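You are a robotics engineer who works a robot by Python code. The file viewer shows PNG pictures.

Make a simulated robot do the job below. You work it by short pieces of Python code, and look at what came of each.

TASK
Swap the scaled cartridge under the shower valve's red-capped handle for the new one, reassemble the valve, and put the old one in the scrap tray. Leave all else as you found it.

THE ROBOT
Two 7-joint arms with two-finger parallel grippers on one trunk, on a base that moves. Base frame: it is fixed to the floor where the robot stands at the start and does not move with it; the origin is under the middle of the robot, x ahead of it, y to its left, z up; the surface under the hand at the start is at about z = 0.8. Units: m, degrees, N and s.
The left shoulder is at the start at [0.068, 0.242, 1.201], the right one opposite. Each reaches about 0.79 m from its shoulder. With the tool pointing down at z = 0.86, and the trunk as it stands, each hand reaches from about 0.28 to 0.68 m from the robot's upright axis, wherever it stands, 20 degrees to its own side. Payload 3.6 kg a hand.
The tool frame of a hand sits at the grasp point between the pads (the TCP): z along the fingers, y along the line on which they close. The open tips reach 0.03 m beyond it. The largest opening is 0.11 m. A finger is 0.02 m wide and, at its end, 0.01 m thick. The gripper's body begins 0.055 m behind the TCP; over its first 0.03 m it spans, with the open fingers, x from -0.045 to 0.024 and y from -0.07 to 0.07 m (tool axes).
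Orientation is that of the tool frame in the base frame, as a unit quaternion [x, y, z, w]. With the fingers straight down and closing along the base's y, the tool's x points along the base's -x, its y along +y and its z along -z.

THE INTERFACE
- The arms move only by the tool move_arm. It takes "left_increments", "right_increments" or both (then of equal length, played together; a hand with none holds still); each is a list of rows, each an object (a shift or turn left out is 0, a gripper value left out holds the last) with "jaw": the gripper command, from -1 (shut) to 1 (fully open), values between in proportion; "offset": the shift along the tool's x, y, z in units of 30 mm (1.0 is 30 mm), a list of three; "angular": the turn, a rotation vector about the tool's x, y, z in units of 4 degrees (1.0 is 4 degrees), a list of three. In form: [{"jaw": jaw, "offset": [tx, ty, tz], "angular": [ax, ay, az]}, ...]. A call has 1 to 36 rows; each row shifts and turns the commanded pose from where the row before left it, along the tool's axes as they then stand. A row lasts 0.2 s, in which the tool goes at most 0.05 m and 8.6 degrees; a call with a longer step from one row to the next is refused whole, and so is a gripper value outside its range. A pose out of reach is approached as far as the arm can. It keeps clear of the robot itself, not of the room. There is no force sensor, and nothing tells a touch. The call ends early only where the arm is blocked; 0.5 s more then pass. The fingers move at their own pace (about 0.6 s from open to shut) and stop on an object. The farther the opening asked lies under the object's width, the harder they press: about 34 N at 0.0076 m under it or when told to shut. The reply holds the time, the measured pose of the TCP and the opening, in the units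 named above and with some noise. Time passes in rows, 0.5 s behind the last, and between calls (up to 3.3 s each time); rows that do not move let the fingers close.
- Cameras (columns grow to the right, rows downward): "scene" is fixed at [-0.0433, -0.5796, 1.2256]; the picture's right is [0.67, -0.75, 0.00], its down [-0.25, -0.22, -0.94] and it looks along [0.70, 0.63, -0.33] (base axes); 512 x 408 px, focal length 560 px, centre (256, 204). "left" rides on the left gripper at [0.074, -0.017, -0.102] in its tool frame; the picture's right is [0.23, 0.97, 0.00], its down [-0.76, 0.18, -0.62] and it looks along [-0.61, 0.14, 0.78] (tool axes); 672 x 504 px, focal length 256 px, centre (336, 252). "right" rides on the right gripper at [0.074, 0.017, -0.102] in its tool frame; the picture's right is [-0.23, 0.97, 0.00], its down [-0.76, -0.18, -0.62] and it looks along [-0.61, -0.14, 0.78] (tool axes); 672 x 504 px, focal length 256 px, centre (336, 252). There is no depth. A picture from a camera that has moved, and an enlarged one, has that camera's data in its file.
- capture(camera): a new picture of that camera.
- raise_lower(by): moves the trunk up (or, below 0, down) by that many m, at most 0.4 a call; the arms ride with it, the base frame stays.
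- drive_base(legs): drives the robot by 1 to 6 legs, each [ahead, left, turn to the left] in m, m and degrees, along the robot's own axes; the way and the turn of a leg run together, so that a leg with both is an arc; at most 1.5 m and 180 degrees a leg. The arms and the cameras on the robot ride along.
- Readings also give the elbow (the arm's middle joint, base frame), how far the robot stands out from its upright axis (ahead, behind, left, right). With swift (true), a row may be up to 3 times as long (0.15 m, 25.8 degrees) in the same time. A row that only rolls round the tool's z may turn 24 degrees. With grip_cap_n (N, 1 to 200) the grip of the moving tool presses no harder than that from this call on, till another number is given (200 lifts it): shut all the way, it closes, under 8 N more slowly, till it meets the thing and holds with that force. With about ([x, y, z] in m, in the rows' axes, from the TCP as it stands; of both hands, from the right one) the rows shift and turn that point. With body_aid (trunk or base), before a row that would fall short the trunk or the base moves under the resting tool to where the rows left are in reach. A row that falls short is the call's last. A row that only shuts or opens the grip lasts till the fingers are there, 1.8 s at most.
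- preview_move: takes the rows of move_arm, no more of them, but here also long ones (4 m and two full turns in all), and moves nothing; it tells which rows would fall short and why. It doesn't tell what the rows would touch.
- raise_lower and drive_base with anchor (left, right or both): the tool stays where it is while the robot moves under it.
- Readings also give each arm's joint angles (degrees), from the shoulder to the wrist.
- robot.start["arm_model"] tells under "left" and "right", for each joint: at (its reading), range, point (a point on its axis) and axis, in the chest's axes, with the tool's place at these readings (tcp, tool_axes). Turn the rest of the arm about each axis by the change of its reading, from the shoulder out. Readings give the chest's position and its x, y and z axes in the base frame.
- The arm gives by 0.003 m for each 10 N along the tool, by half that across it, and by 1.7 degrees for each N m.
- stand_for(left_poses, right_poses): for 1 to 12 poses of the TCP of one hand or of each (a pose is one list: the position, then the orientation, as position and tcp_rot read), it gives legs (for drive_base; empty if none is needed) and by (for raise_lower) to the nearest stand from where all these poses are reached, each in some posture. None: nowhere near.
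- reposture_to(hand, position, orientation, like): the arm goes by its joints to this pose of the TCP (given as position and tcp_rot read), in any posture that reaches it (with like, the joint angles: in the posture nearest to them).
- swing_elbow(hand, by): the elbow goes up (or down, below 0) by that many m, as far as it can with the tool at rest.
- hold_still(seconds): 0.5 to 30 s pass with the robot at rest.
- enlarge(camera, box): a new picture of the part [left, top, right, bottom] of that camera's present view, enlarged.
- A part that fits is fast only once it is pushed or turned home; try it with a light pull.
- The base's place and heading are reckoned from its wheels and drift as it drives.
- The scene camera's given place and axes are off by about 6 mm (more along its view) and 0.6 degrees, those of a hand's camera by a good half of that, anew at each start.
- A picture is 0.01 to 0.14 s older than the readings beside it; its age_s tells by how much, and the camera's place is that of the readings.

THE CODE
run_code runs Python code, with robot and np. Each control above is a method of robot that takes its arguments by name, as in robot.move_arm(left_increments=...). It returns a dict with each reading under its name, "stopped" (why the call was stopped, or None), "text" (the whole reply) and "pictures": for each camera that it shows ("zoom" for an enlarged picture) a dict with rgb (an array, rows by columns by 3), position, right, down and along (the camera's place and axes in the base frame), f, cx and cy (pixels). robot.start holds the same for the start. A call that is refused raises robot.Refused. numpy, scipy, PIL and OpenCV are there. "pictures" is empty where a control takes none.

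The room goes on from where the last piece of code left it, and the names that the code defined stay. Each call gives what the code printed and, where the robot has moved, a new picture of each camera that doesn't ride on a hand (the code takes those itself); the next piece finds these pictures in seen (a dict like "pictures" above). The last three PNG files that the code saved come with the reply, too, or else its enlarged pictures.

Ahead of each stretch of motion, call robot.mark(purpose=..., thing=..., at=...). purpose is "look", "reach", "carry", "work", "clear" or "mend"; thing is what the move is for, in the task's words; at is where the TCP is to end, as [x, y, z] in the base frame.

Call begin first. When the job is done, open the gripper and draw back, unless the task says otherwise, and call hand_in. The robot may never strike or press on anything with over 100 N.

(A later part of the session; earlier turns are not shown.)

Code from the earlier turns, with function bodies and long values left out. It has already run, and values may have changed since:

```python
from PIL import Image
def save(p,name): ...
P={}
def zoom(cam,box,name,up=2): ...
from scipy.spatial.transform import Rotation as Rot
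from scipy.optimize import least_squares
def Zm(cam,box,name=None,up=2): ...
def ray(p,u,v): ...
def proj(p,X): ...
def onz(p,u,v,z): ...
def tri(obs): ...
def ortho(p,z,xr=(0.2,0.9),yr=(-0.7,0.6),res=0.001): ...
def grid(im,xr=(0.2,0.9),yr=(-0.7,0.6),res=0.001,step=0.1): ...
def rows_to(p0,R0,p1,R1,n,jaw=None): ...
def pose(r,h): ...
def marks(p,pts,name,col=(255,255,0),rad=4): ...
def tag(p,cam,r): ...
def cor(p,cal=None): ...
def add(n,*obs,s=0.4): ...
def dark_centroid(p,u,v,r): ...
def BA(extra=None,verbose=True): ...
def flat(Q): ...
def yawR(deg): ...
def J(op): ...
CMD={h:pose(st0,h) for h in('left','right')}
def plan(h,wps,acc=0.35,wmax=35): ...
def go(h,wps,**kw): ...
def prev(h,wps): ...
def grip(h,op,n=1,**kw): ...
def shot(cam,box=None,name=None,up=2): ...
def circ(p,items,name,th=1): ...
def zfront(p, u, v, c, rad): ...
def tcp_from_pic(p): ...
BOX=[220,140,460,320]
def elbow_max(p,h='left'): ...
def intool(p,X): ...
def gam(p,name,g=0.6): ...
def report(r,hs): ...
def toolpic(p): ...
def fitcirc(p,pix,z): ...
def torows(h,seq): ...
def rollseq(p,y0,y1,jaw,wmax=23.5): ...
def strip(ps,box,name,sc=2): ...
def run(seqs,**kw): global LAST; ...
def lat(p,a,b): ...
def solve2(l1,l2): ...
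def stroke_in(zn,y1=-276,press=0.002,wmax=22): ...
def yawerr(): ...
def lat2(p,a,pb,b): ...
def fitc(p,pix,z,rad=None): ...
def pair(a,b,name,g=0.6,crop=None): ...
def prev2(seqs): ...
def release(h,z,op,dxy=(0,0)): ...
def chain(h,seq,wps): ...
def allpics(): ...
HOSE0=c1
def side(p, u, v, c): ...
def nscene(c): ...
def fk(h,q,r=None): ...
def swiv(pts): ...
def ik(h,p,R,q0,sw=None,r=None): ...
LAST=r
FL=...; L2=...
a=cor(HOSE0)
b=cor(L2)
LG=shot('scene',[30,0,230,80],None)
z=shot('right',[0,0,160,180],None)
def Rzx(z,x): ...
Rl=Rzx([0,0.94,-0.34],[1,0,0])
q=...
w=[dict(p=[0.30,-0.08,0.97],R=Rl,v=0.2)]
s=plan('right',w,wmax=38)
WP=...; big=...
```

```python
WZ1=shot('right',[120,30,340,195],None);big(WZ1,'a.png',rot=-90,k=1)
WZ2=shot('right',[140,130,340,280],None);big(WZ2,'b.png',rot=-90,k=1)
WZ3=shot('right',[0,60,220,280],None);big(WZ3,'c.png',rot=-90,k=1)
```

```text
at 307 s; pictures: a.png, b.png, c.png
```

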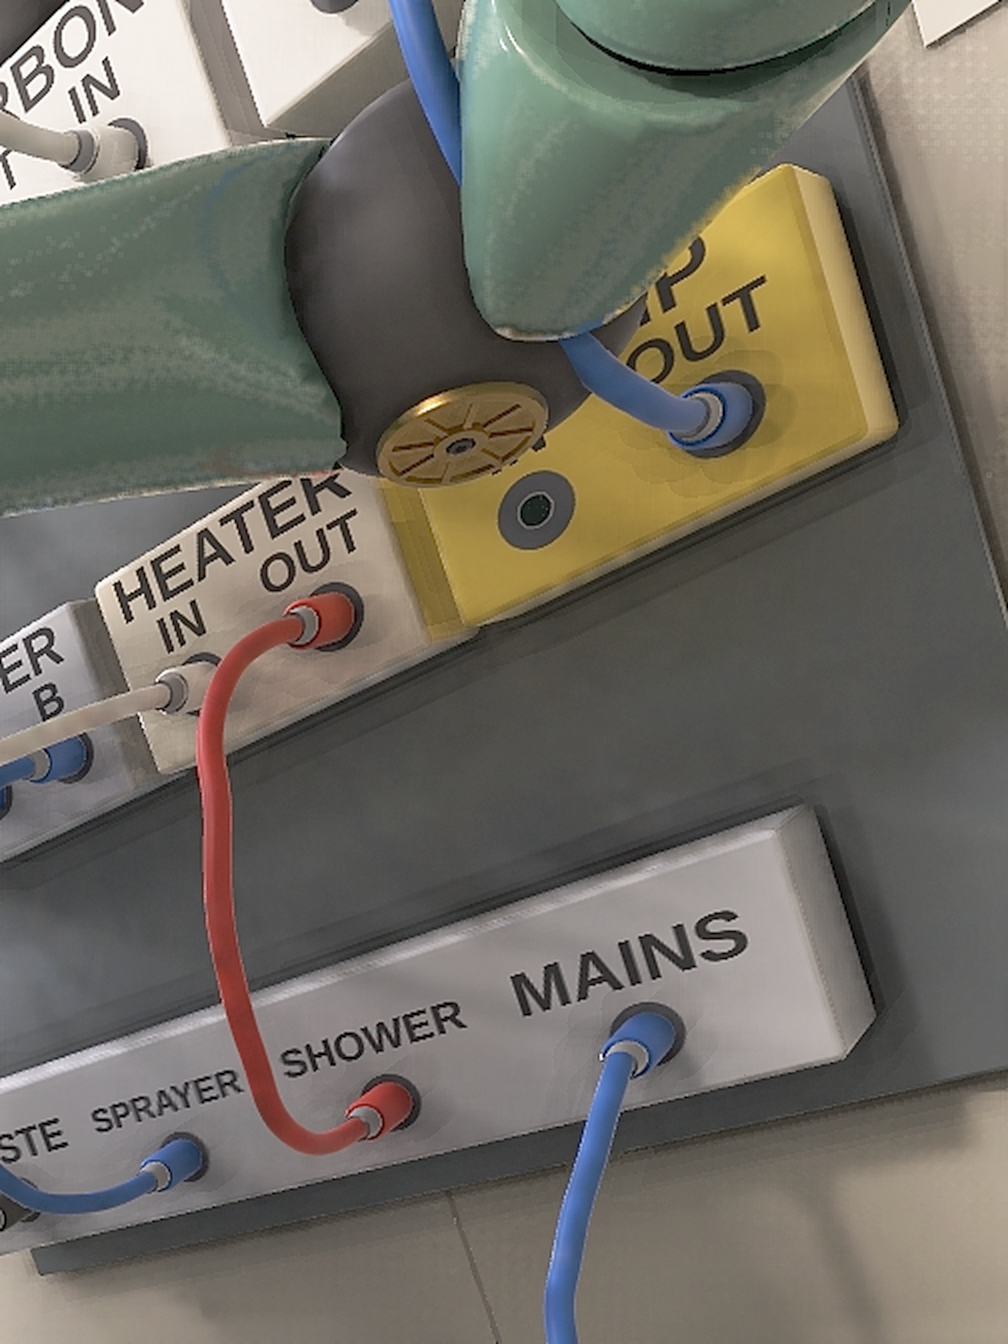

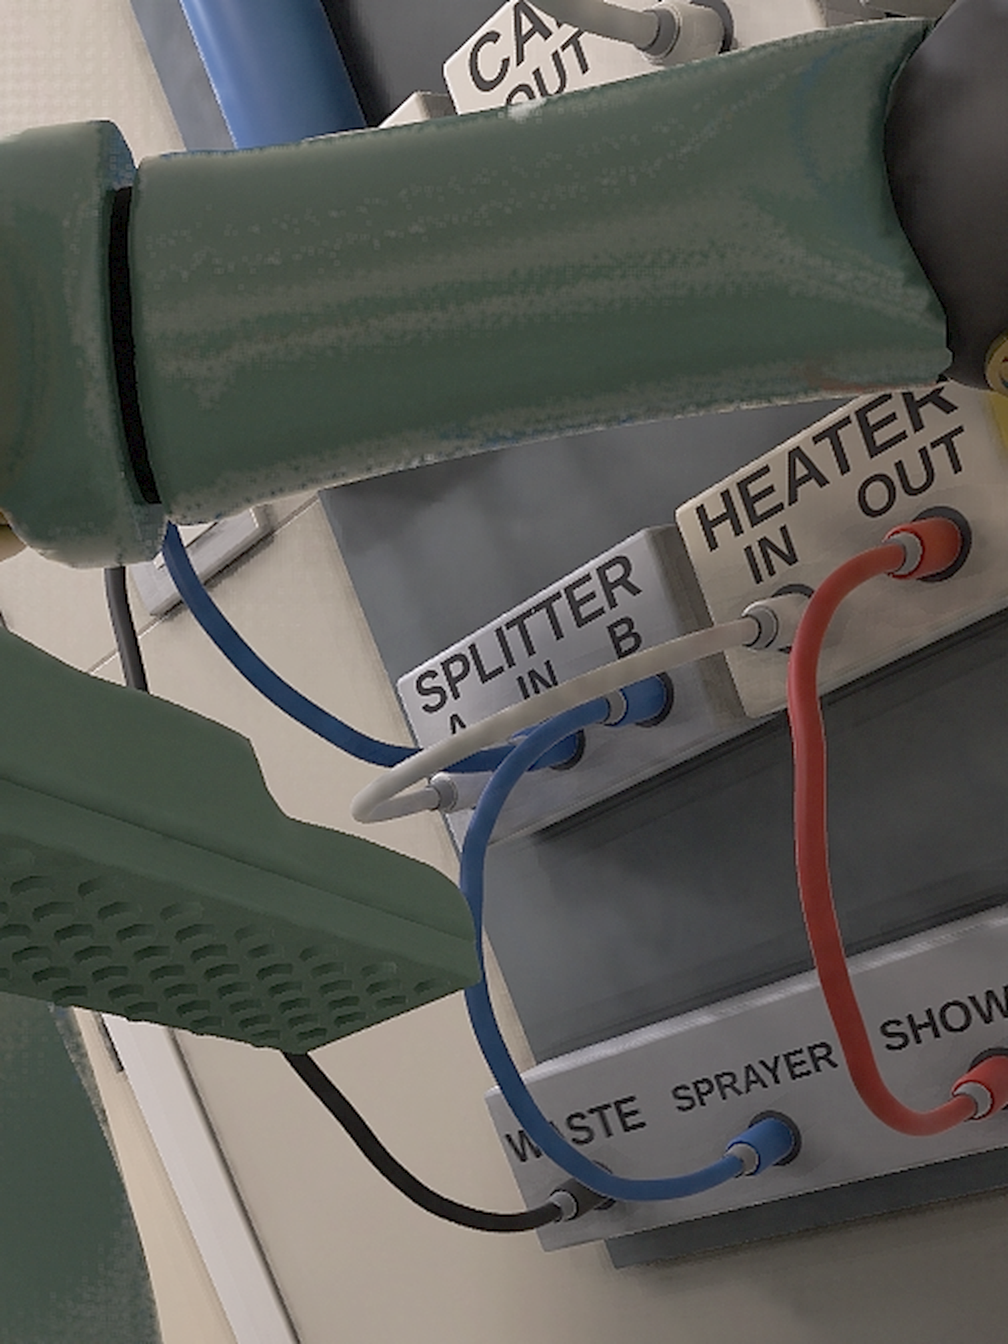

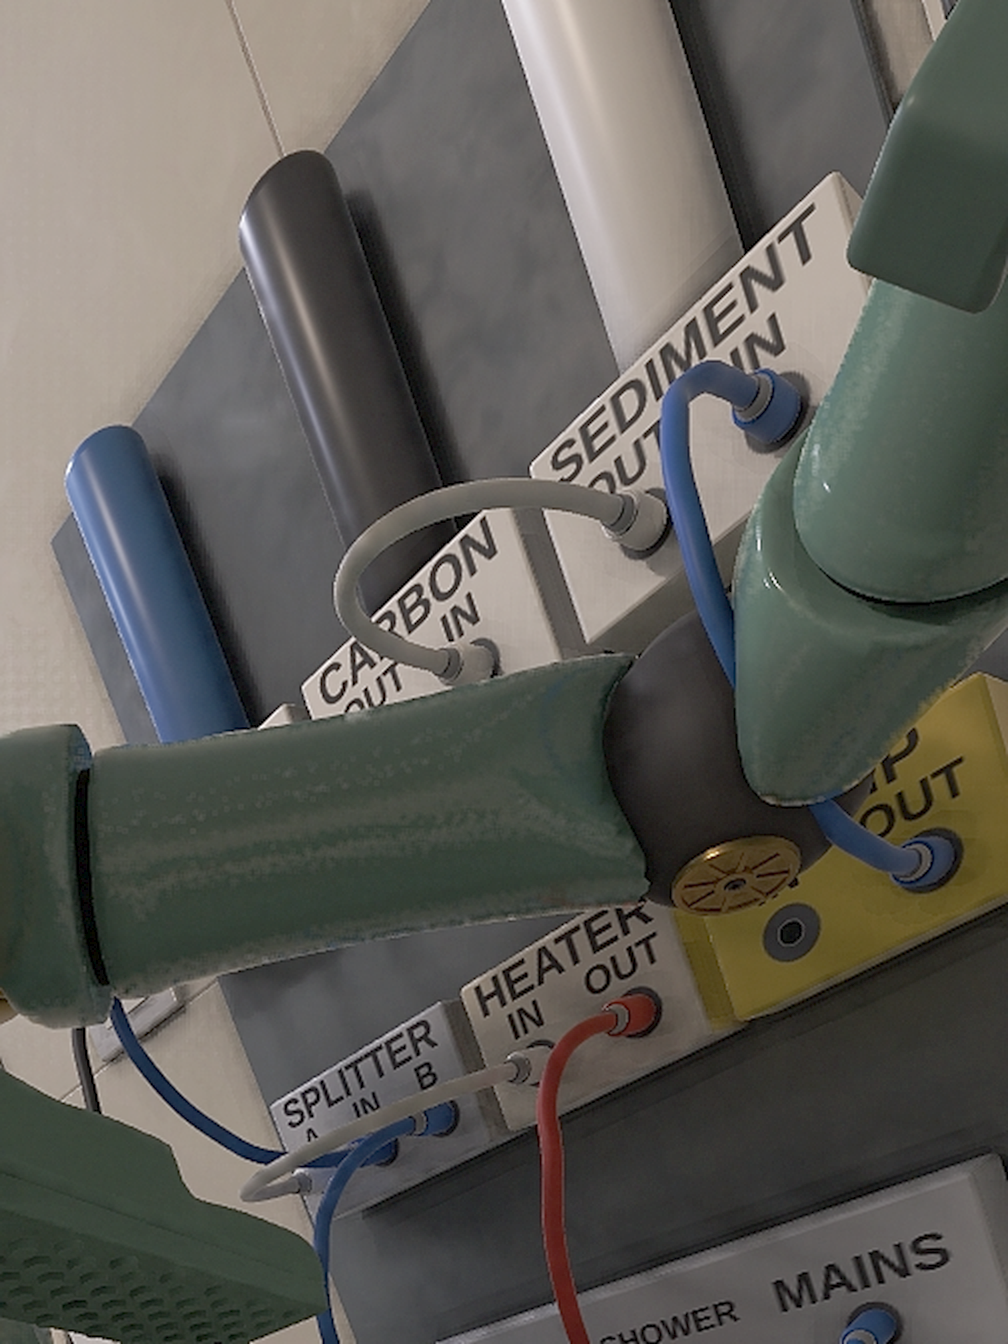

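```python
e1=np.array([0.977,-0.213,0]);e2=np.array([0.213,0.977,0]);e1/=np.linalg.norm(e1);e2/=np.linalg.norm(e2);ez=np.array([0,0,1.])
def room(X): X=np.asarray(X,float);return np.array([X@e1,X@e2,X[2]])
def unroom(a,b,z): return a*e1+b*e2+z*ez
def onb(p,u,v,b):
    o,d=ray(p,u,v);return o+d*(b-o@e2)/(d@e2)
def ona(p,u,v,a):
    o,d=ray(p,u,v);return o+d*(a-o@e1)/(d@e1)
def unrot(p,x,y): # pixel of the picture turned by -90
    return y,np.asarray(p['rgb']).shape[0]-x
s0=cor(P['scene0']);print('corner',room(onz(s0,218,188,0.8)),'table corner',room(onz(s0,46,224,0.8)))
aw=room(onz(s0,218,188,0.8))[0]
print('rail mount',room(ona(s0,456,114,aw)),[room(ona(s0,414,123,aw-d)).round(3) for d in(0.04,0.06,0.08)])
print('sheet bottom',room(onz(s0,395,365,0.8)),'top',[room(ona(s0,492,147,a)).round(3) for a in(0.62,0.66,0.7)])
X,e=tri([(cor(WP),292.5,11),(cor(HOSE0),160,328)]);print('panel corner',room(X),e)
X,e=tri([(cor(WZ1),*unrot(WZ1,875,1012)),(cor(HOSE0),47,330)]);print('box back corner',room(X),e)
b0=room(X);print('box front corner',room(ona(cor(WZ1),*unrot(WZ1,845,1058),b0[0])))
for b in (0.49,0.50,0.51):
    print(b,'IN',room(onb(cor(WZ1),*unrot(WZ1,537,510),b)).round(3),'OUT',room(onb(cor(WZ1),*unrot(WZ1,724,412),b)).round(3),'MAINS',room(onb(cor(WZ1),*unrot(WZ1,651,1035),b)).round(3),'HEAT OUT',room(onb(cor(WZ1),*unrot(WZ1,336,615),b)).round(3),'SED IN',room(onb(cor(WZ3),*unrot(WZ3,775,410),b)).round(3))
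print('elbow',room(LAST['left_elbow']),'plug',room([0.441,0.1855,0.8145]))
```

```text
corner [0.7714 0.5391 0.8   ] table corner [0.3531 0.5455 0.8   ]
rail mount [ 0.7714 -0.111   1.0807] [array([ 0.731, -0.07 ,  1.066]), array([ 0.711, -0.086,  1.071]), array([ 0.691, -0.102,  1.076])]
sheet bottom [ 0.5639 -0.2078  0.8   ] top [array([ 0.62 , -0.264,  1.085]), array([ 0.66 , -0.24 ,  1.074]), array([ 0.7  , -0.216,  1.063])]
panel corner [0.3359 0.5488 0.828 ] [0.7, 0.7]
box back corner [0.2842 0.512  0.8587] [8.0, 8.0]
box front corner [0.2842 0.4752 0.8623]
0.49 IN [0.248 0.49  1.049] OUT [0.298 0.49  1.05 ] MAINS [0.234 0.49  0.882] HEAT OUT [0.184 0.49  1.049] SED IN [0.291 0.49  1.218]
0.5 IN [0.245 0.5   1.05 ] OUT [0.296 0.5   1.051] MAINS [0.231 0.5   0.88 ] HEAT OUT [0.18 0.5  1.05] SED IN [0.29  0.5   1.222]
0.51 IN [0.243 0.51  1.052] OUT [0.294 0.51  1.052] MAINS [0.228 0.51  0.878] HEAT OUT [0.176 0.51  1.051] SED IN [0.288 0.51  1.226]
elbow [0.2667 0.4032 1.1012] plug [0.3914 0.2752 0.8145]
at 307 s; pictures: none, as the robot has not moved
```

```python
robot.mark(purpose='mend',thing='blue hose of the wall panel',at=[0.05,0.06,0.97])
r=robot.drive_base(legs=[[-0.076,-0.209,0],[0,0,77.5]]);LAST=r;print(r['text'])
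def resync(h):
    CMD[h]=pose(LAST,h)
resync('left');resync('right')
a=shot('left',None,None);big(a,'a.png');LA=a
b=shot('right',None,None);big(b,'b.png');RA=b
```

```text
time_s: 312.7
left_position: [-0.0487, 0.29, 0.9863]
left_tcp_rot: [-0.615, 0.789, 0.001, 0.0]
left_opening: 0.064
left_joint angles: [75.5, 22.7, -65.1, 95.1, 121.4, -136.0, 116.0]
left_elbow: [-0.3177, 0.2128, 1.104]
right_position: [0.0725, 0.0602, 0.9703]
right_tcp_rot: [0.647, 0.501, -0.352, -0.454]
right_opening: 0.0499
right_joint angles: [76.8, 64.9, -107.4, 134.8, -47.1, 14.3, 2.7]
right_elbow: [0.4714, -0.129, 1.1408]
trunk travel left (down, up): [-0.319, 0.444]
robot x, y, heading: [-0.0776, -0.2096, 76.0]
stands out: [0.548, 0.328, 0.409, 0.578]
chest position: [-0.0629, -0.1647, 1.2067]
chest axes: [[0.2412, 0.9615, -0.1315], [-0.9699, 0.2433, 0.0003], [0.0323, 0.1275, 0.9913]]
at 313 s; pictures: scene, a.png, b.png
```

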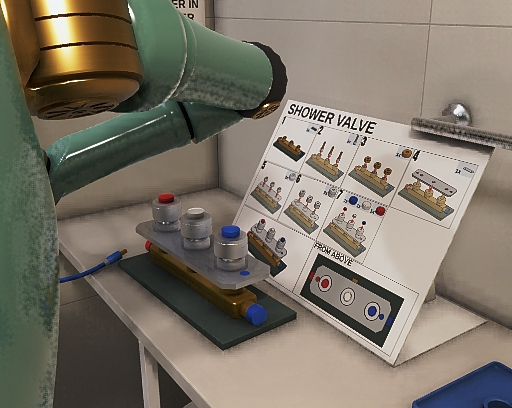

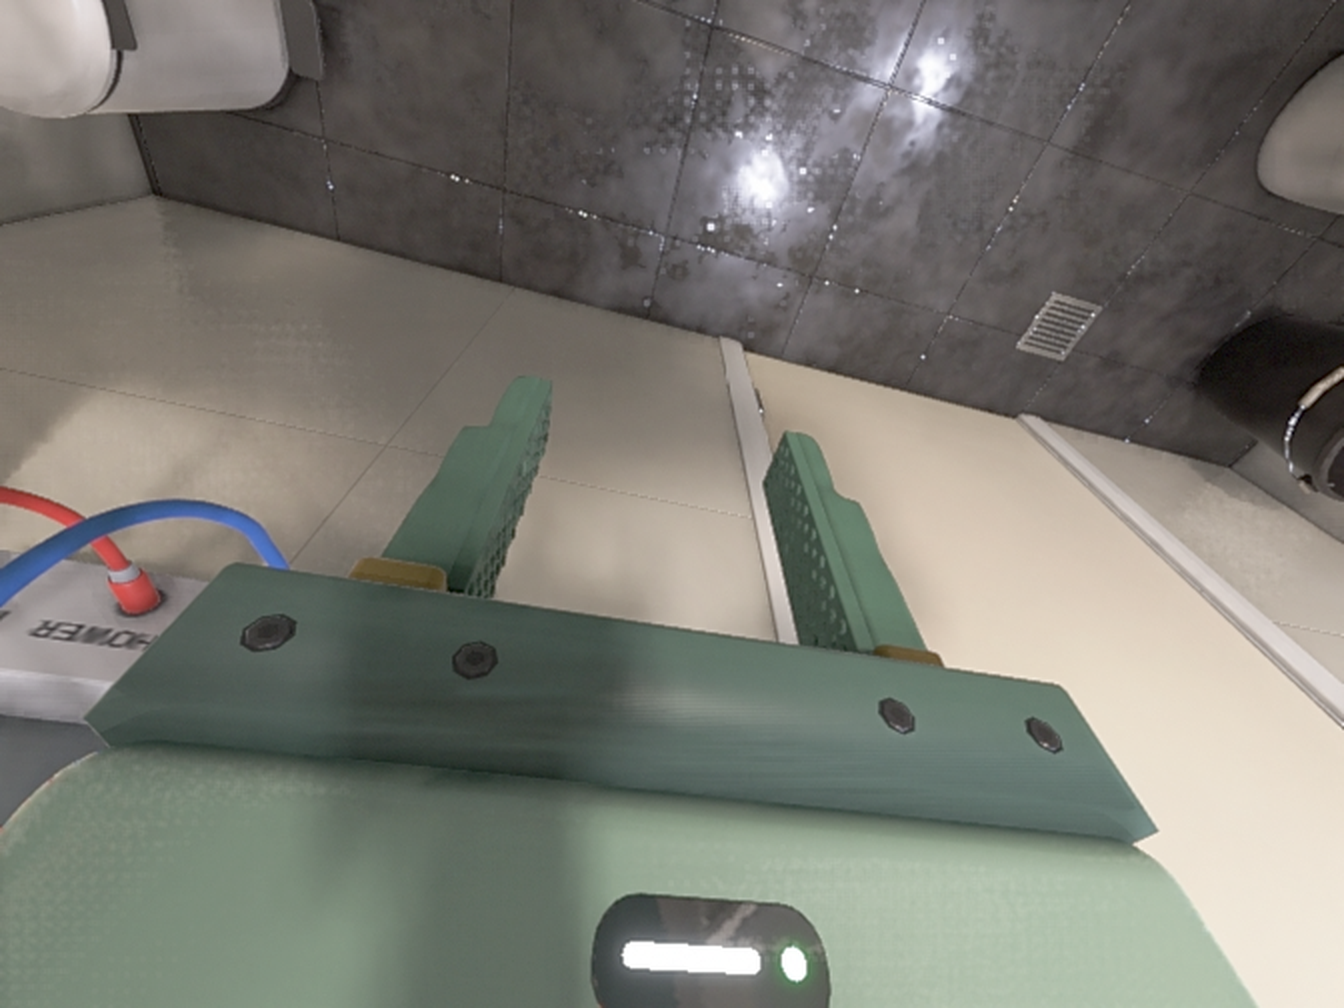

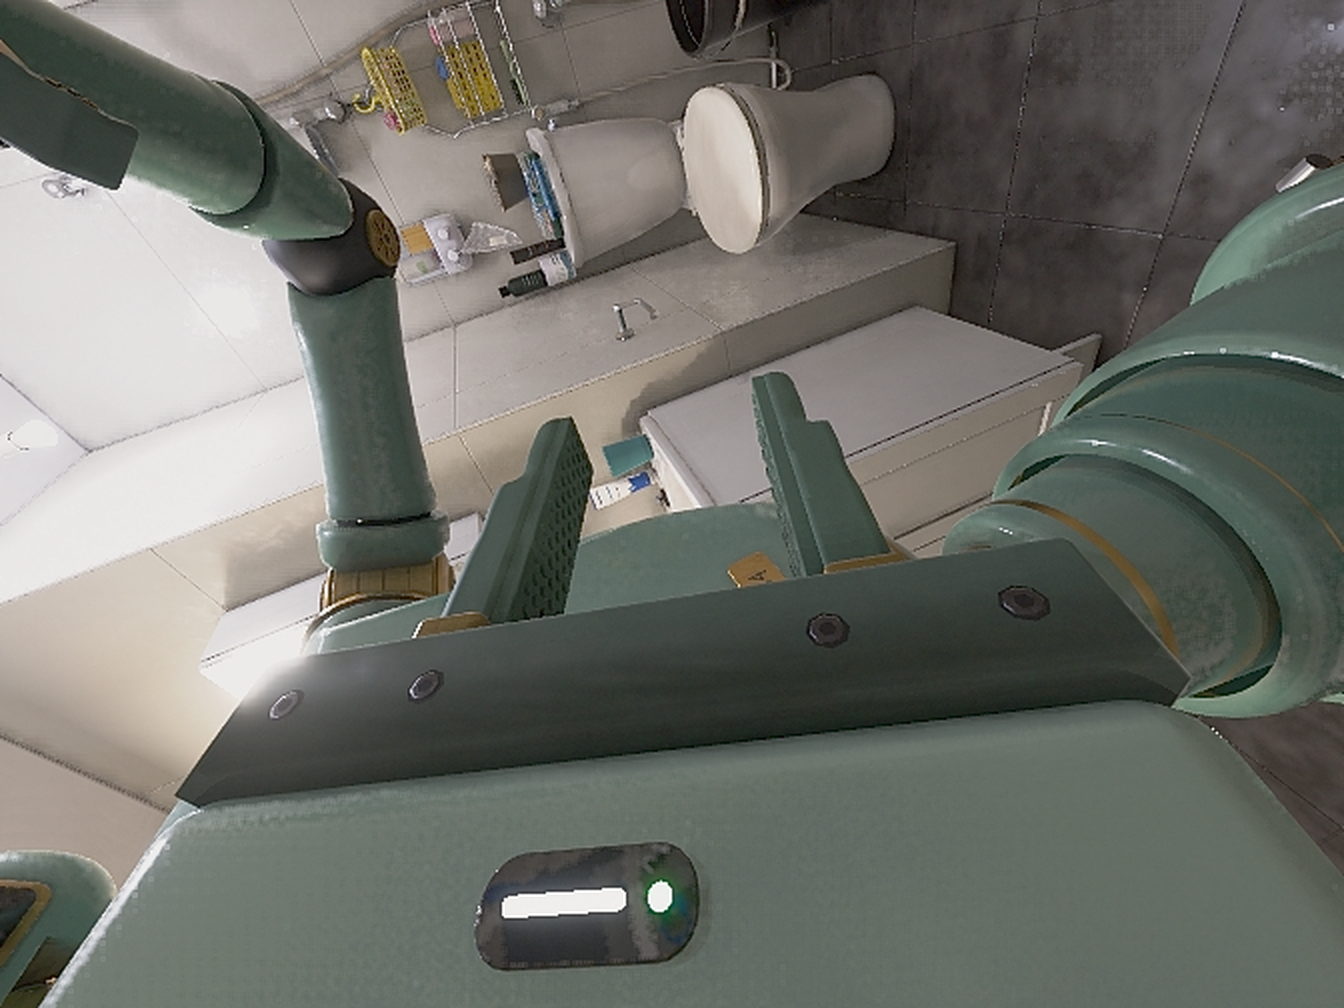

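```python
def tiltR(yaw,th):
    f=np.array([np.cos(np.radians(yaw)),np.sin(np.radians(yaw)),0]);t=np.radians(th)
    return Rzx(f*np.sin(t)-ez*np.cos(t),-f*np.cos(t)-ez*np.sin(t))
a=cor(HOSE0);b=cor(L2)
print('baseplate corner',tri([(a,536,548),(b,452,706)]))
RG=tiltR(-1.5,45);zt=RG.apply([0,0,1])
G=np.array([0.432,0.1857,0.813]);TG=G-0.024*zt;PRE=TG-0.045*zt+[0,0,0.012];print(TG,PRE)
wr=[dict(p=[0.26,0.14,0.96],R=tiltR(-25,10),v=0.2,b=0.05,op=0.04),dict(p=PRE,R=RG,v=0.12,op=0.034)]
sr=plan('right',wr,wmax=38);print(len(sr))
RLW=Rzx(unroom(0.67,0.73,-0.12),[0,0,-1]);PLW=unroom(0.0,0.22,1.04)
wl=[dict(p=PLW,R=RLW,v=0.12)]
sl=plan('left',wl,wmax=30);print(len(sl))
prev2({'left':sl,'right':sr})
q=LAST['right_joint angles']
for p_,R_,_ in sr[1::2]:
    q,e=ik('right',p_,R_,q);pts=fk('right',q)[2];print(p_.round(3),q.round(0),round(e,1),'elbow',room(pts[3]).round(2),'wrist',room(pts[5]).round(2))
```

```text
baseplate corner (array([0.4424, 0.177 , 0.8104]), [1.1, 1.1])
[0.415  0.1861 0.83  ] [0.3832 0.187  0.8738]
24
17
every row is in reach
[0.081 0.064 0.97 ] [  82.   64. -110.  133.  -51.   19.    3.] 0.0 elbow [ 0.49 -0.02  1.15] wrist [0.24 0.08 1.04]
[0.105 0.074 0.969] [  92.   63. -113.  129.  -59.   33.    2.] 0.0 elbow [ 0.49 -0.01  1.18] wrist [0.25 0.12 1.07]
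[0.13  0.085 0.967] [ 100.   60. -116.  124.  -67.   47.   -4.] 0.0 elbow [0.48 0.01 1.2 ] wrist [0.25 0.15 1.09]
[0.156 0.096 0.966] [ 106.   56. -119.  120.  -73.   58.  -11.] 0.0 elbow [0.47 0.03 1.22] wrist [0.24 0.17 1.12]
[0.182 0.107 0.964] [ 112.   51. -122.  118.  -80.   67.  -18.] 0.0 elbow [0.45 0.04 1.24] wrist [0.23 0.19 1.13]
[0.207 0.118 0.963] [ 117.   47. -127.  116.  -87.   72.  -24.] 0.0 elbow [0.43 0.05 1.27] wrist [0.22 0.2  1.14]
[0.233 0.128 0.96 ] [ 122.   42. -132.  115.  -95.   75.  -29.] 0.0 elbow [0.42 0.06 1.29] wrist [0.2  0.2  1.15]
[0.256 0.138 0.955] [ 124.   38. -136.  116. -104.   76.  -32.] 0.0 elbow [0.4  0.07 1.3 ] wrist [0.19 0.2  1.14]
[0.291 0.152 0.938] [ 124.   32. -142.  111. -109.   78.  -37.] 0.0 elbow [0.37 0.09 1.3 ] wrist [0.19 0.21 1.12]
[0.327 0.166 0.913] [ 120.   27. -147.  106. -116.   80.  -41.] 0.0 elbow [0.35 0.11 1.29] wrist [0.19 0.23 1.08]
[0.363 0.179 0.888] [ 113.   25. -147.   99. -130.   87.  -48.] 0.0 elbow [0.34 0.12 1.26] wrist [0.2  0.24 1.03]
[0.383 0.187 0.874] [ 108.   25. -147.   95. -137.   91.  -51.] 0.0 elbow [0.34 0.12 1.23] wrist [0.2  0.24 1.01]
at 313 s; pictures: scene
```

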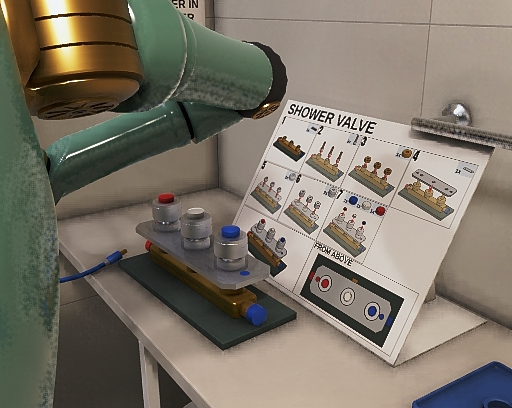

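```python
robot.mark(purpose='mend',thing='plug of the blue hose',at=list(TG))
run({'left':sl,'right':sr})
LB=shot('left',None,None);big(LB,'a.png',rot=180)
RB=shot('right',BOX,None);gam(RB,'b.png')
SB=shot('scene',[85,215,165,295],None);gam(SB,'c.png')
```

```text
t 318.1 left at [0.0446 0.215  1.039 ] err mm [-2.3  0.  -1. ] rot err [-0.27 -0.02  0.06] open 0.064 elbow [-0.3835, 0.104, 0.9667] out [0.547, 0.328, 0.446, 0.449] chest z 1.2045
t 318.1 right at [0.3834 0.1869 0.8736] err mm [ 0.2 -0.1 -0.2] rot err [0.06 0.33 0.16] open 0.0338 elbow [0.374, 0.0401, 1.2262] out [0.547, 0.328, 0.446, 0.449] chest z 1.2045
   chest [-0.0633, -0.1641, 1.2045] roll 0.0001
   q [[39.7, 29.9, -62.4, 131.5, 5.1, -56.7, 65.9], [106.9, 27.9, -143.0, 96.2, -141.1, 94.8, -54.4]]
at 318 s; pictures: scene, a.png, b.png, c.png
```

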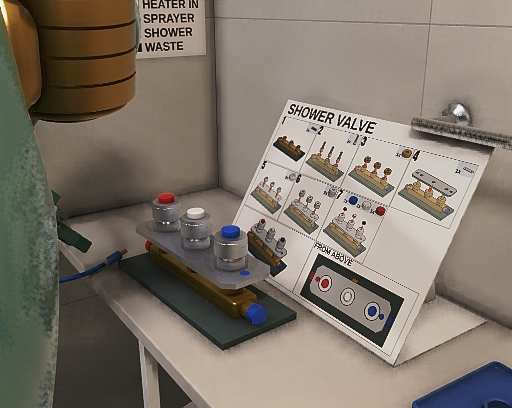

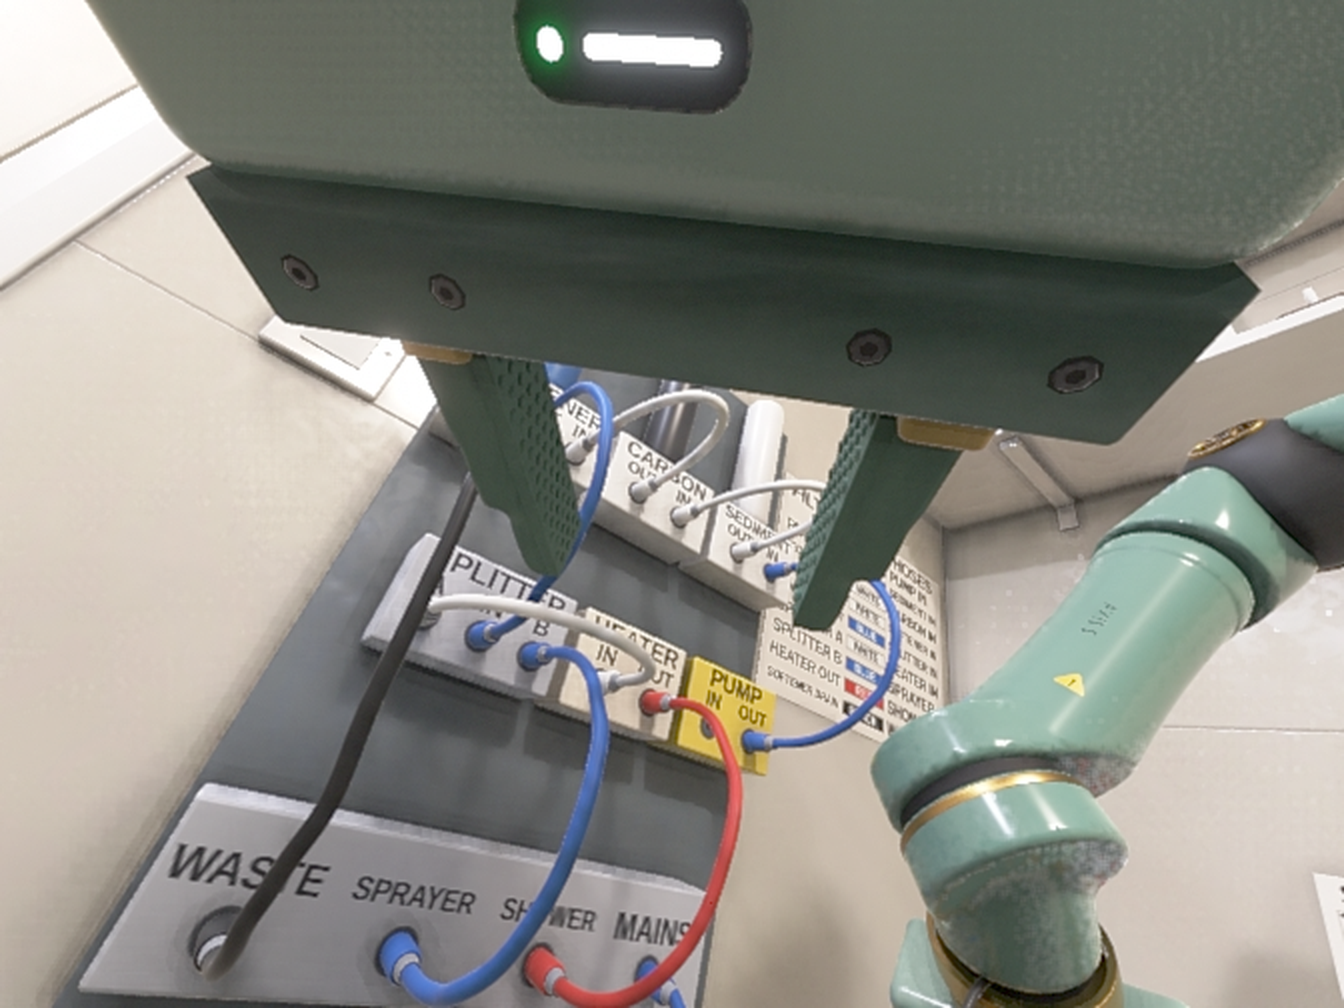

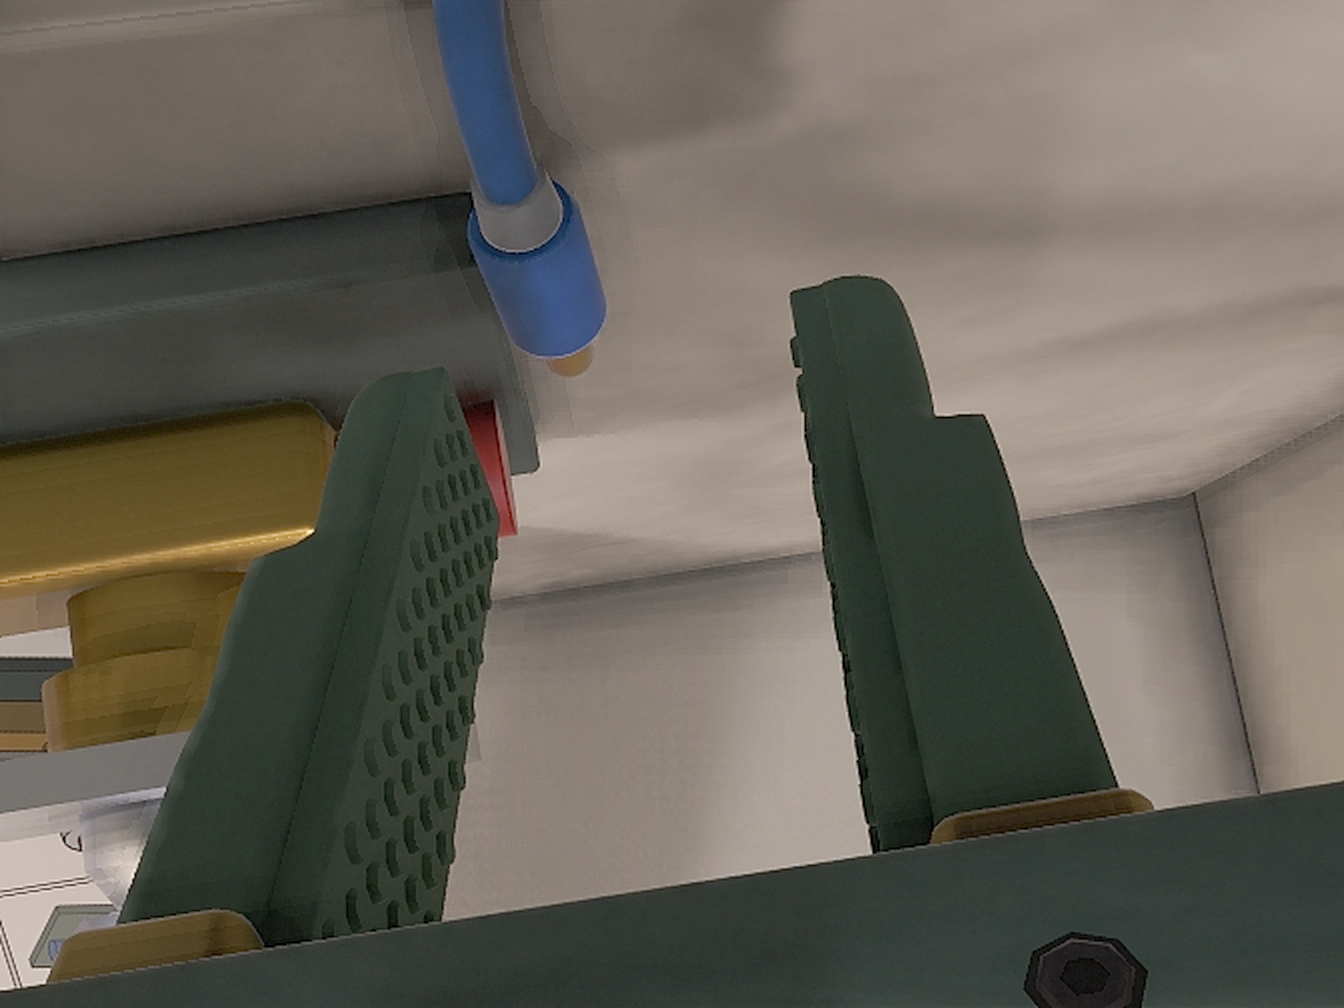

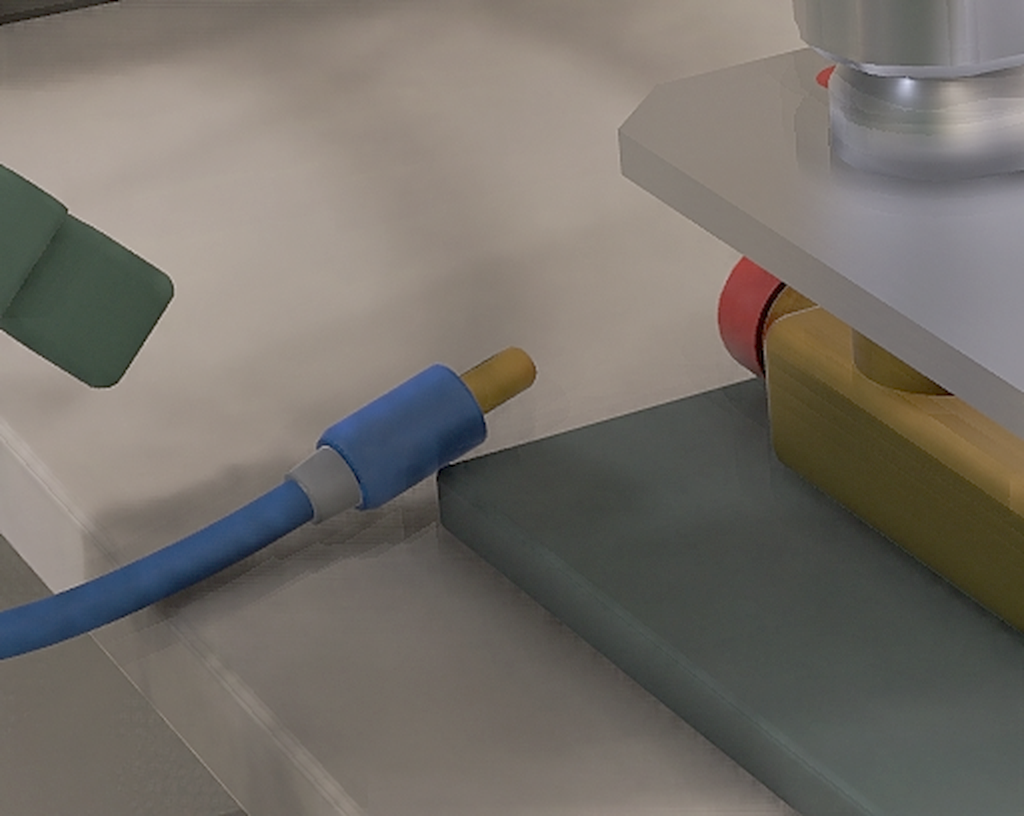

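```python
a=cor(SB);b=cor(L2)
PL={}
for n,(pa,pb) in dict(tip=((523,366),(447,893)),front=((461,405),(483,800)),back=((342,472),(553,625)),corner=((439,473),(452,706))).items():
    PL[n],e=tri([(a,*pa),(b,*pb)]);print(n,PL[n],e)
d=PL['tip']-PL['back'];print('len',np.linalg.norm(d),'yaw',np.degrees(np.arctan2(d[1],d[0])),'pitch',np.degrees(np.arcsin(d[2]/np.linalg.norm(d))))
c0=np.array([0.38,0.187,0.87])
def T(x,X): return Rot.from_euler('z',x[3]).apply(np.asarray(X)-c0)+c0+x[:3]      # readings -> scene frame
def Ti(x,X): return Rot.from_euler('z',-x[3]).apply(np.asarray(X)-c0-x[:3])+c0
pr_,Rr_=pose(LAST,'right');qb=cor(RB)
def res(x):
    r=[]
    for X,uv,w in [(np.r_[PL['corner'][:2],0.8],(471,192),1),(PL['back'],(523,218),1),(PL['front'],(553,312),1),(PL['tip'],(571,354),1),(unroom(0.7714,0.5391,0.8),(1195,493),0.3)]:
        r+=list((proj(qb,Ti(x,X))-uv)*w)
    for t,uv in [((-0.0088,-0.0265,0.0292),(173,290)),((0.0088,-0.0265,0.0292),(104,388))]:
        r+=list(proj(a,T(x,pr_+Rr_.apply(t)))-uv)
    return np.array(r)
s=least_squares(res,np.zeros(4),x_scale=0.001);DR=s.x;print(DR[:3]*1e3,np.degrees(DR[3]),s.fun.round(1))
for n in PL: print(n,Ti(DR,PL[n]))
LZ=shot('left',[250,110,370,200],None);big(LZ,'a.png',rot=180,k=1)
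LZ2=shot('left',[180,130,320,250],None);big(LZ2,'b.png',rot=180,k=1)
```

```text
tip [0.4655 0.1847 0.8192] [1.0, 1.0]
front [0.4525 0.1852 0.8162] [1.2, 1.2]
back [0.4291 0.1864 0.8115] [0.9, 0.9]
corner [0.4423 0.1776 0.8093] [0.9, 0.9]
len 0.037196533370943224 yaw -2.697984684691841 pitch 11.987797961620625
[-14.6388  16.3285  -1.8116] 1.0011210879793337 [-1.  -2.5 -6.8 -2.   0.9 -5.5  2.2 -2.6 -0.6  1.1 -5.3  9.6  3.3  5.6]
tip [0.4798 0.1666 0.821 ]
front [0.4668 0.1673 0.818 ]
back [0.4435 0.169  0.8133]
corner [0.4565 0.1599 0.8111]
at 318 s; pictures: a.png, b.png
```

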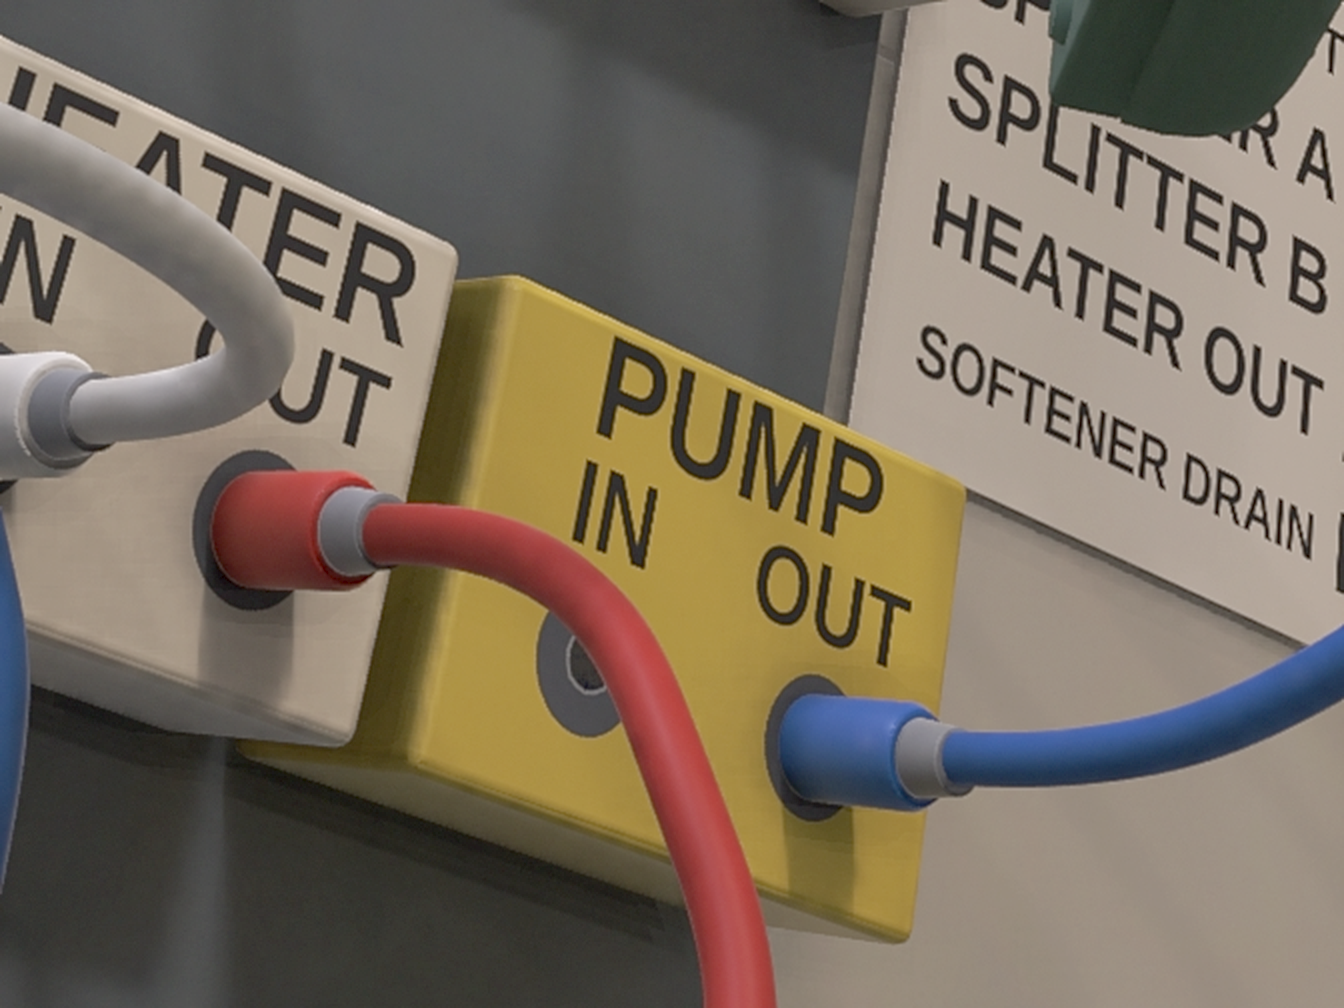

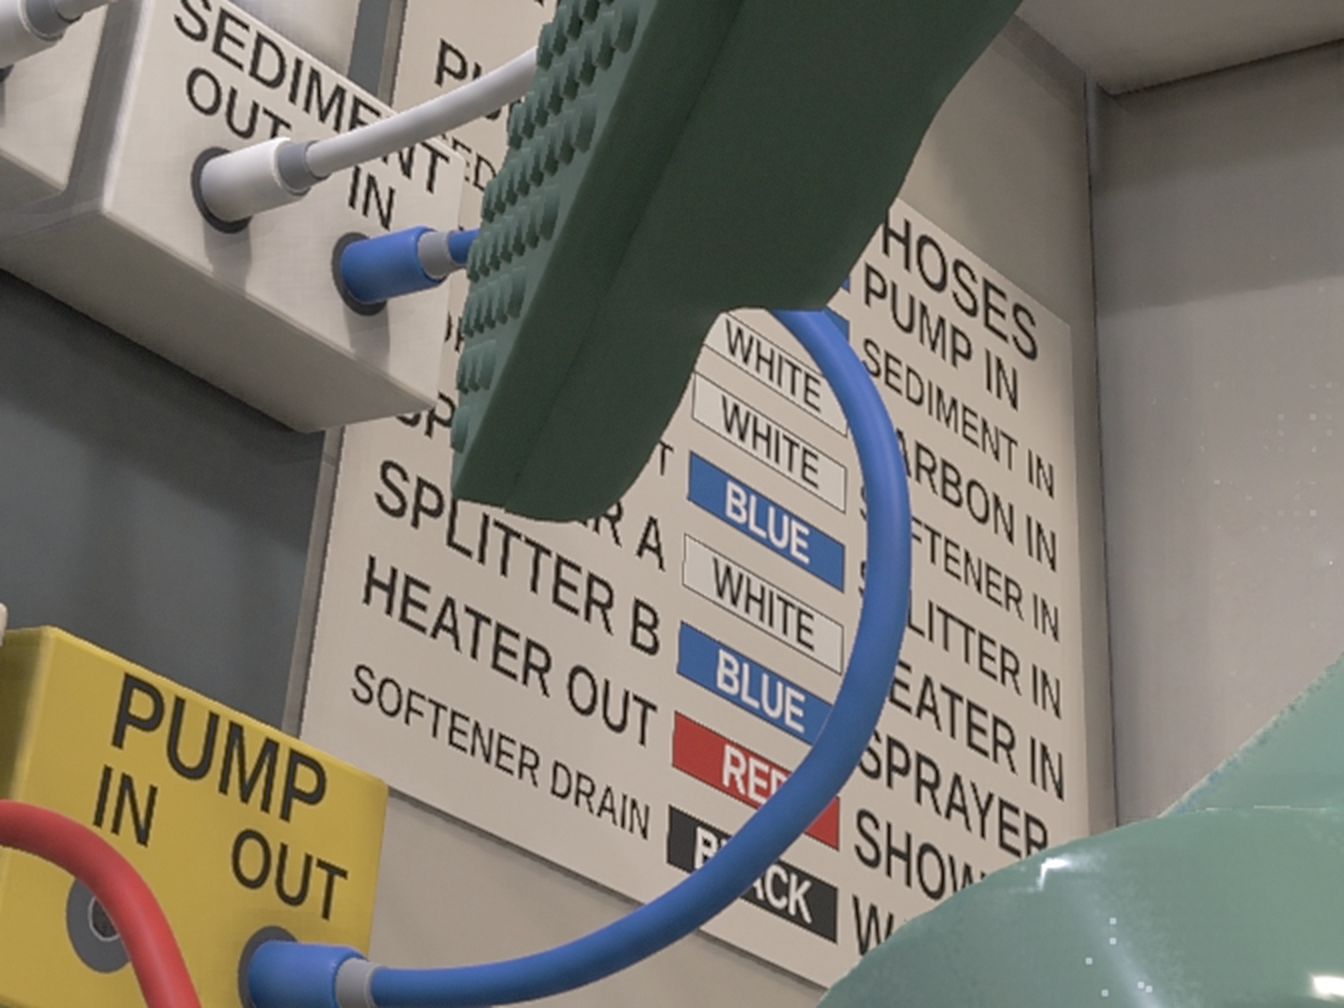

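```python
bk,fr=Ti(DR,PL['back']),Ti(DR,PL['front']);ax_=(Ti(DR,PL['tip'])-bk);ax_/=np.linalg.norm(ax_)
yw=np.degrees(np.arctan2(ax_[1],ax_[0]));RG=tiltR(yw,45);zt=RG.apply([0,0,1])
G=bk+0.005*ax_;TG=G-0.0245*zt;print(yw,G,TG)
w=[dict(p=TG-0.022*zt+[0,0,0.002],R=RG,v=0.08,b=0.008),dict(p=TG,v=0.03)]
s=plan('right',w)
if 'every row is in reach' in prev2({'right':s}):
    robot.mark(purpose='mend',thing='plug of the blue hose',at=list(TG))
    run({'right':s})
    RC=shot('right',BOX,None);gam(RC,'a.png')
    SC=shot('scene',[85,215,165,295],None);gam(SC,'b.png')
```

```text
-3.699105772671171 [0.4483 0.1686 0.8143] [0.4311 0.1698 0.8317]
every row is in reach
t 320.1 right at [0.4294 0.1683 0.8316] err mm [-1.7 -1.5 -0.1] rot err [-0.05  0.29 -0.05] open 0.0338 elbow [0.3971, 0.0166, 1.1909] out [0.542, 0.328, 0.446, 0.479] chest z 1.2054
   chest [-0.064, -0.1637, 1.2054] roll -0.0002
   q [[99.3, 33.9, -141.4, 90.3, -146.3, 91.3, -55.2]]
at 320 s; pictures: scene, a.png, b.png
```

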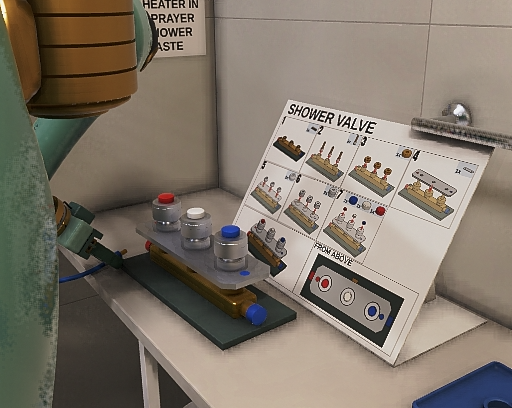

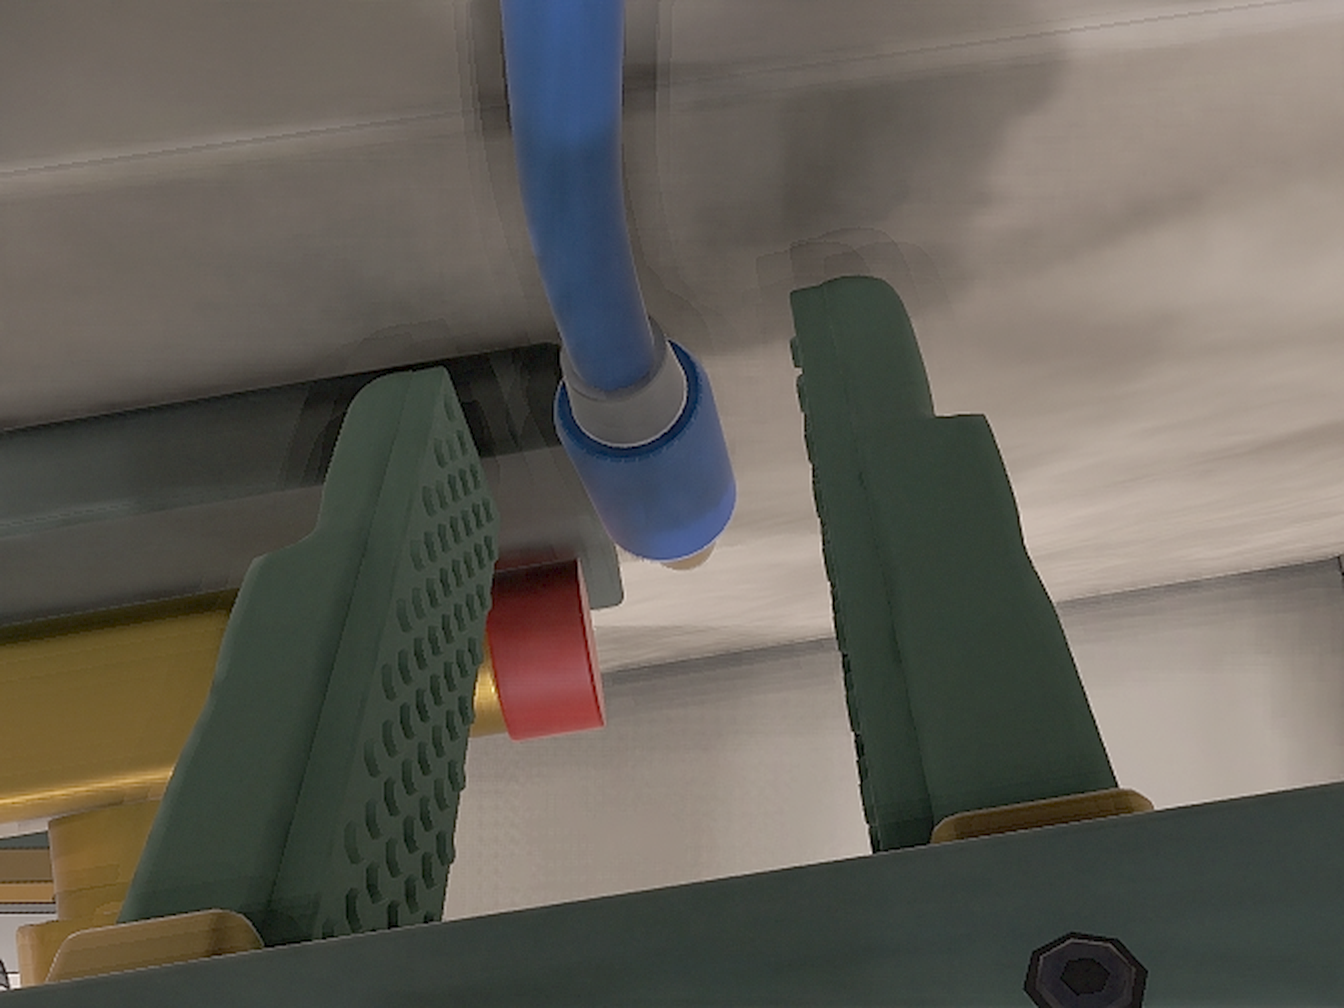

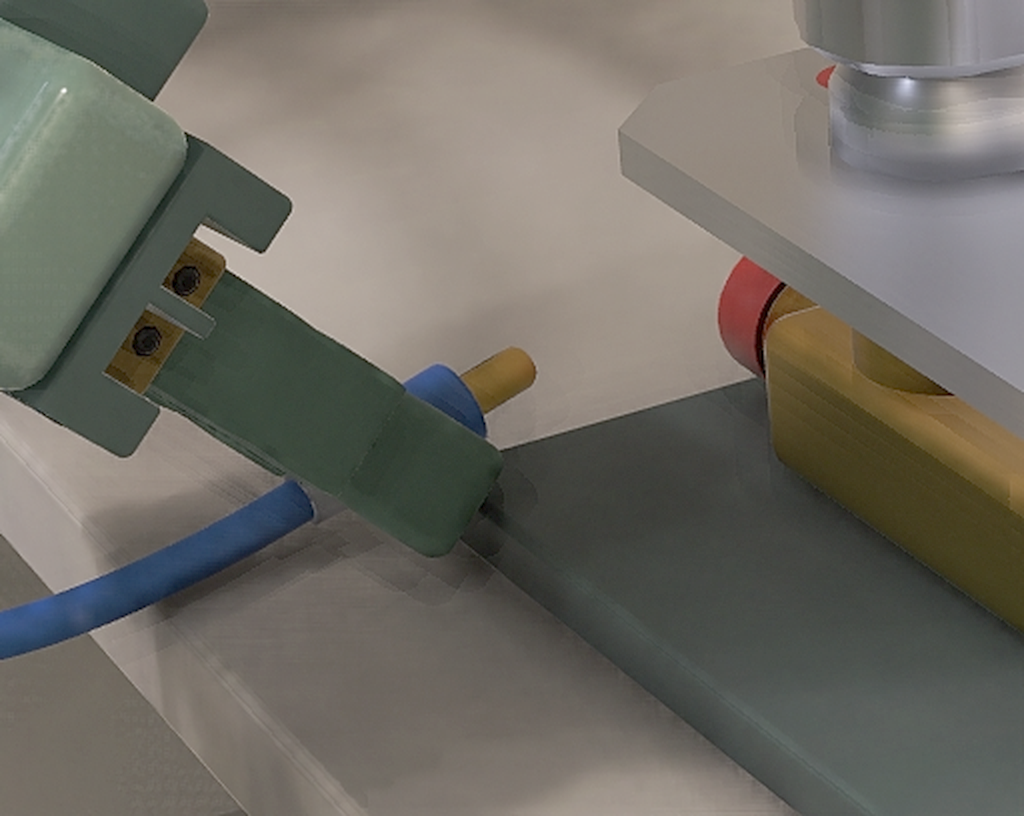

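```python
pr_,Rr_=pose(LAST,'right');qb=cor(RC);a=cor(SC)
def res(x):
    r=[]
    for X,uv,w in [(np.r_[PL['corner'][:2],0.8],(562,345),0.7),(PL['back'],(630,397),1),(PL['front'],(668,495),1),(PL['tip'],(688,541),1),(unroom(0.7714,0.5391,0.8),(1340,556),0.3)]:
        r+=list((proj(qb,Ti(x,X))-uv)*w)
    for t,uv in [((-0.0088,-0.0265,0.0292),(501,459)),((0.0088,-0.0265,0.0292),(440,555))]:
        r+=list(proj(a,T(x,pr_+Rr_.apply(t)))-uv)
    return np.array(r)
s=least_squares(res,DR,x_scale=0.001);DR2=s.x;print(DR2[:3]*1e3,np.degrees(DR2[3]),s.fun.round(1))
for n in PL: print(n,1e3*Rr_.inv().apply(Ti(DR2,PL[n])-pr_))
print('lowest finger corner',T(DR2,pr_+Rr_.apply([0.0088,0,0.0292])))
```

```text
[-12.6735  16.6433  -1.6087] 1.5141306246058106 [-3.6 -2.7 -3.2 -0.5  0.1 -3.6  0.5 -4.4 -2.8  1.6 -1.1 11.6  2.1  6.2]
tip [-26.742    0.3251  41.6313]
front [-15.3914   0.3076  34.6661]
back [ 4.5495  0.6293 21.5233]
corner [-3.5291 -7.6868 32.5777]
lowest finger corner [0.4315 0.1857 0.803 ]
at 320 s; pictures: none, as the robot has not moved
```

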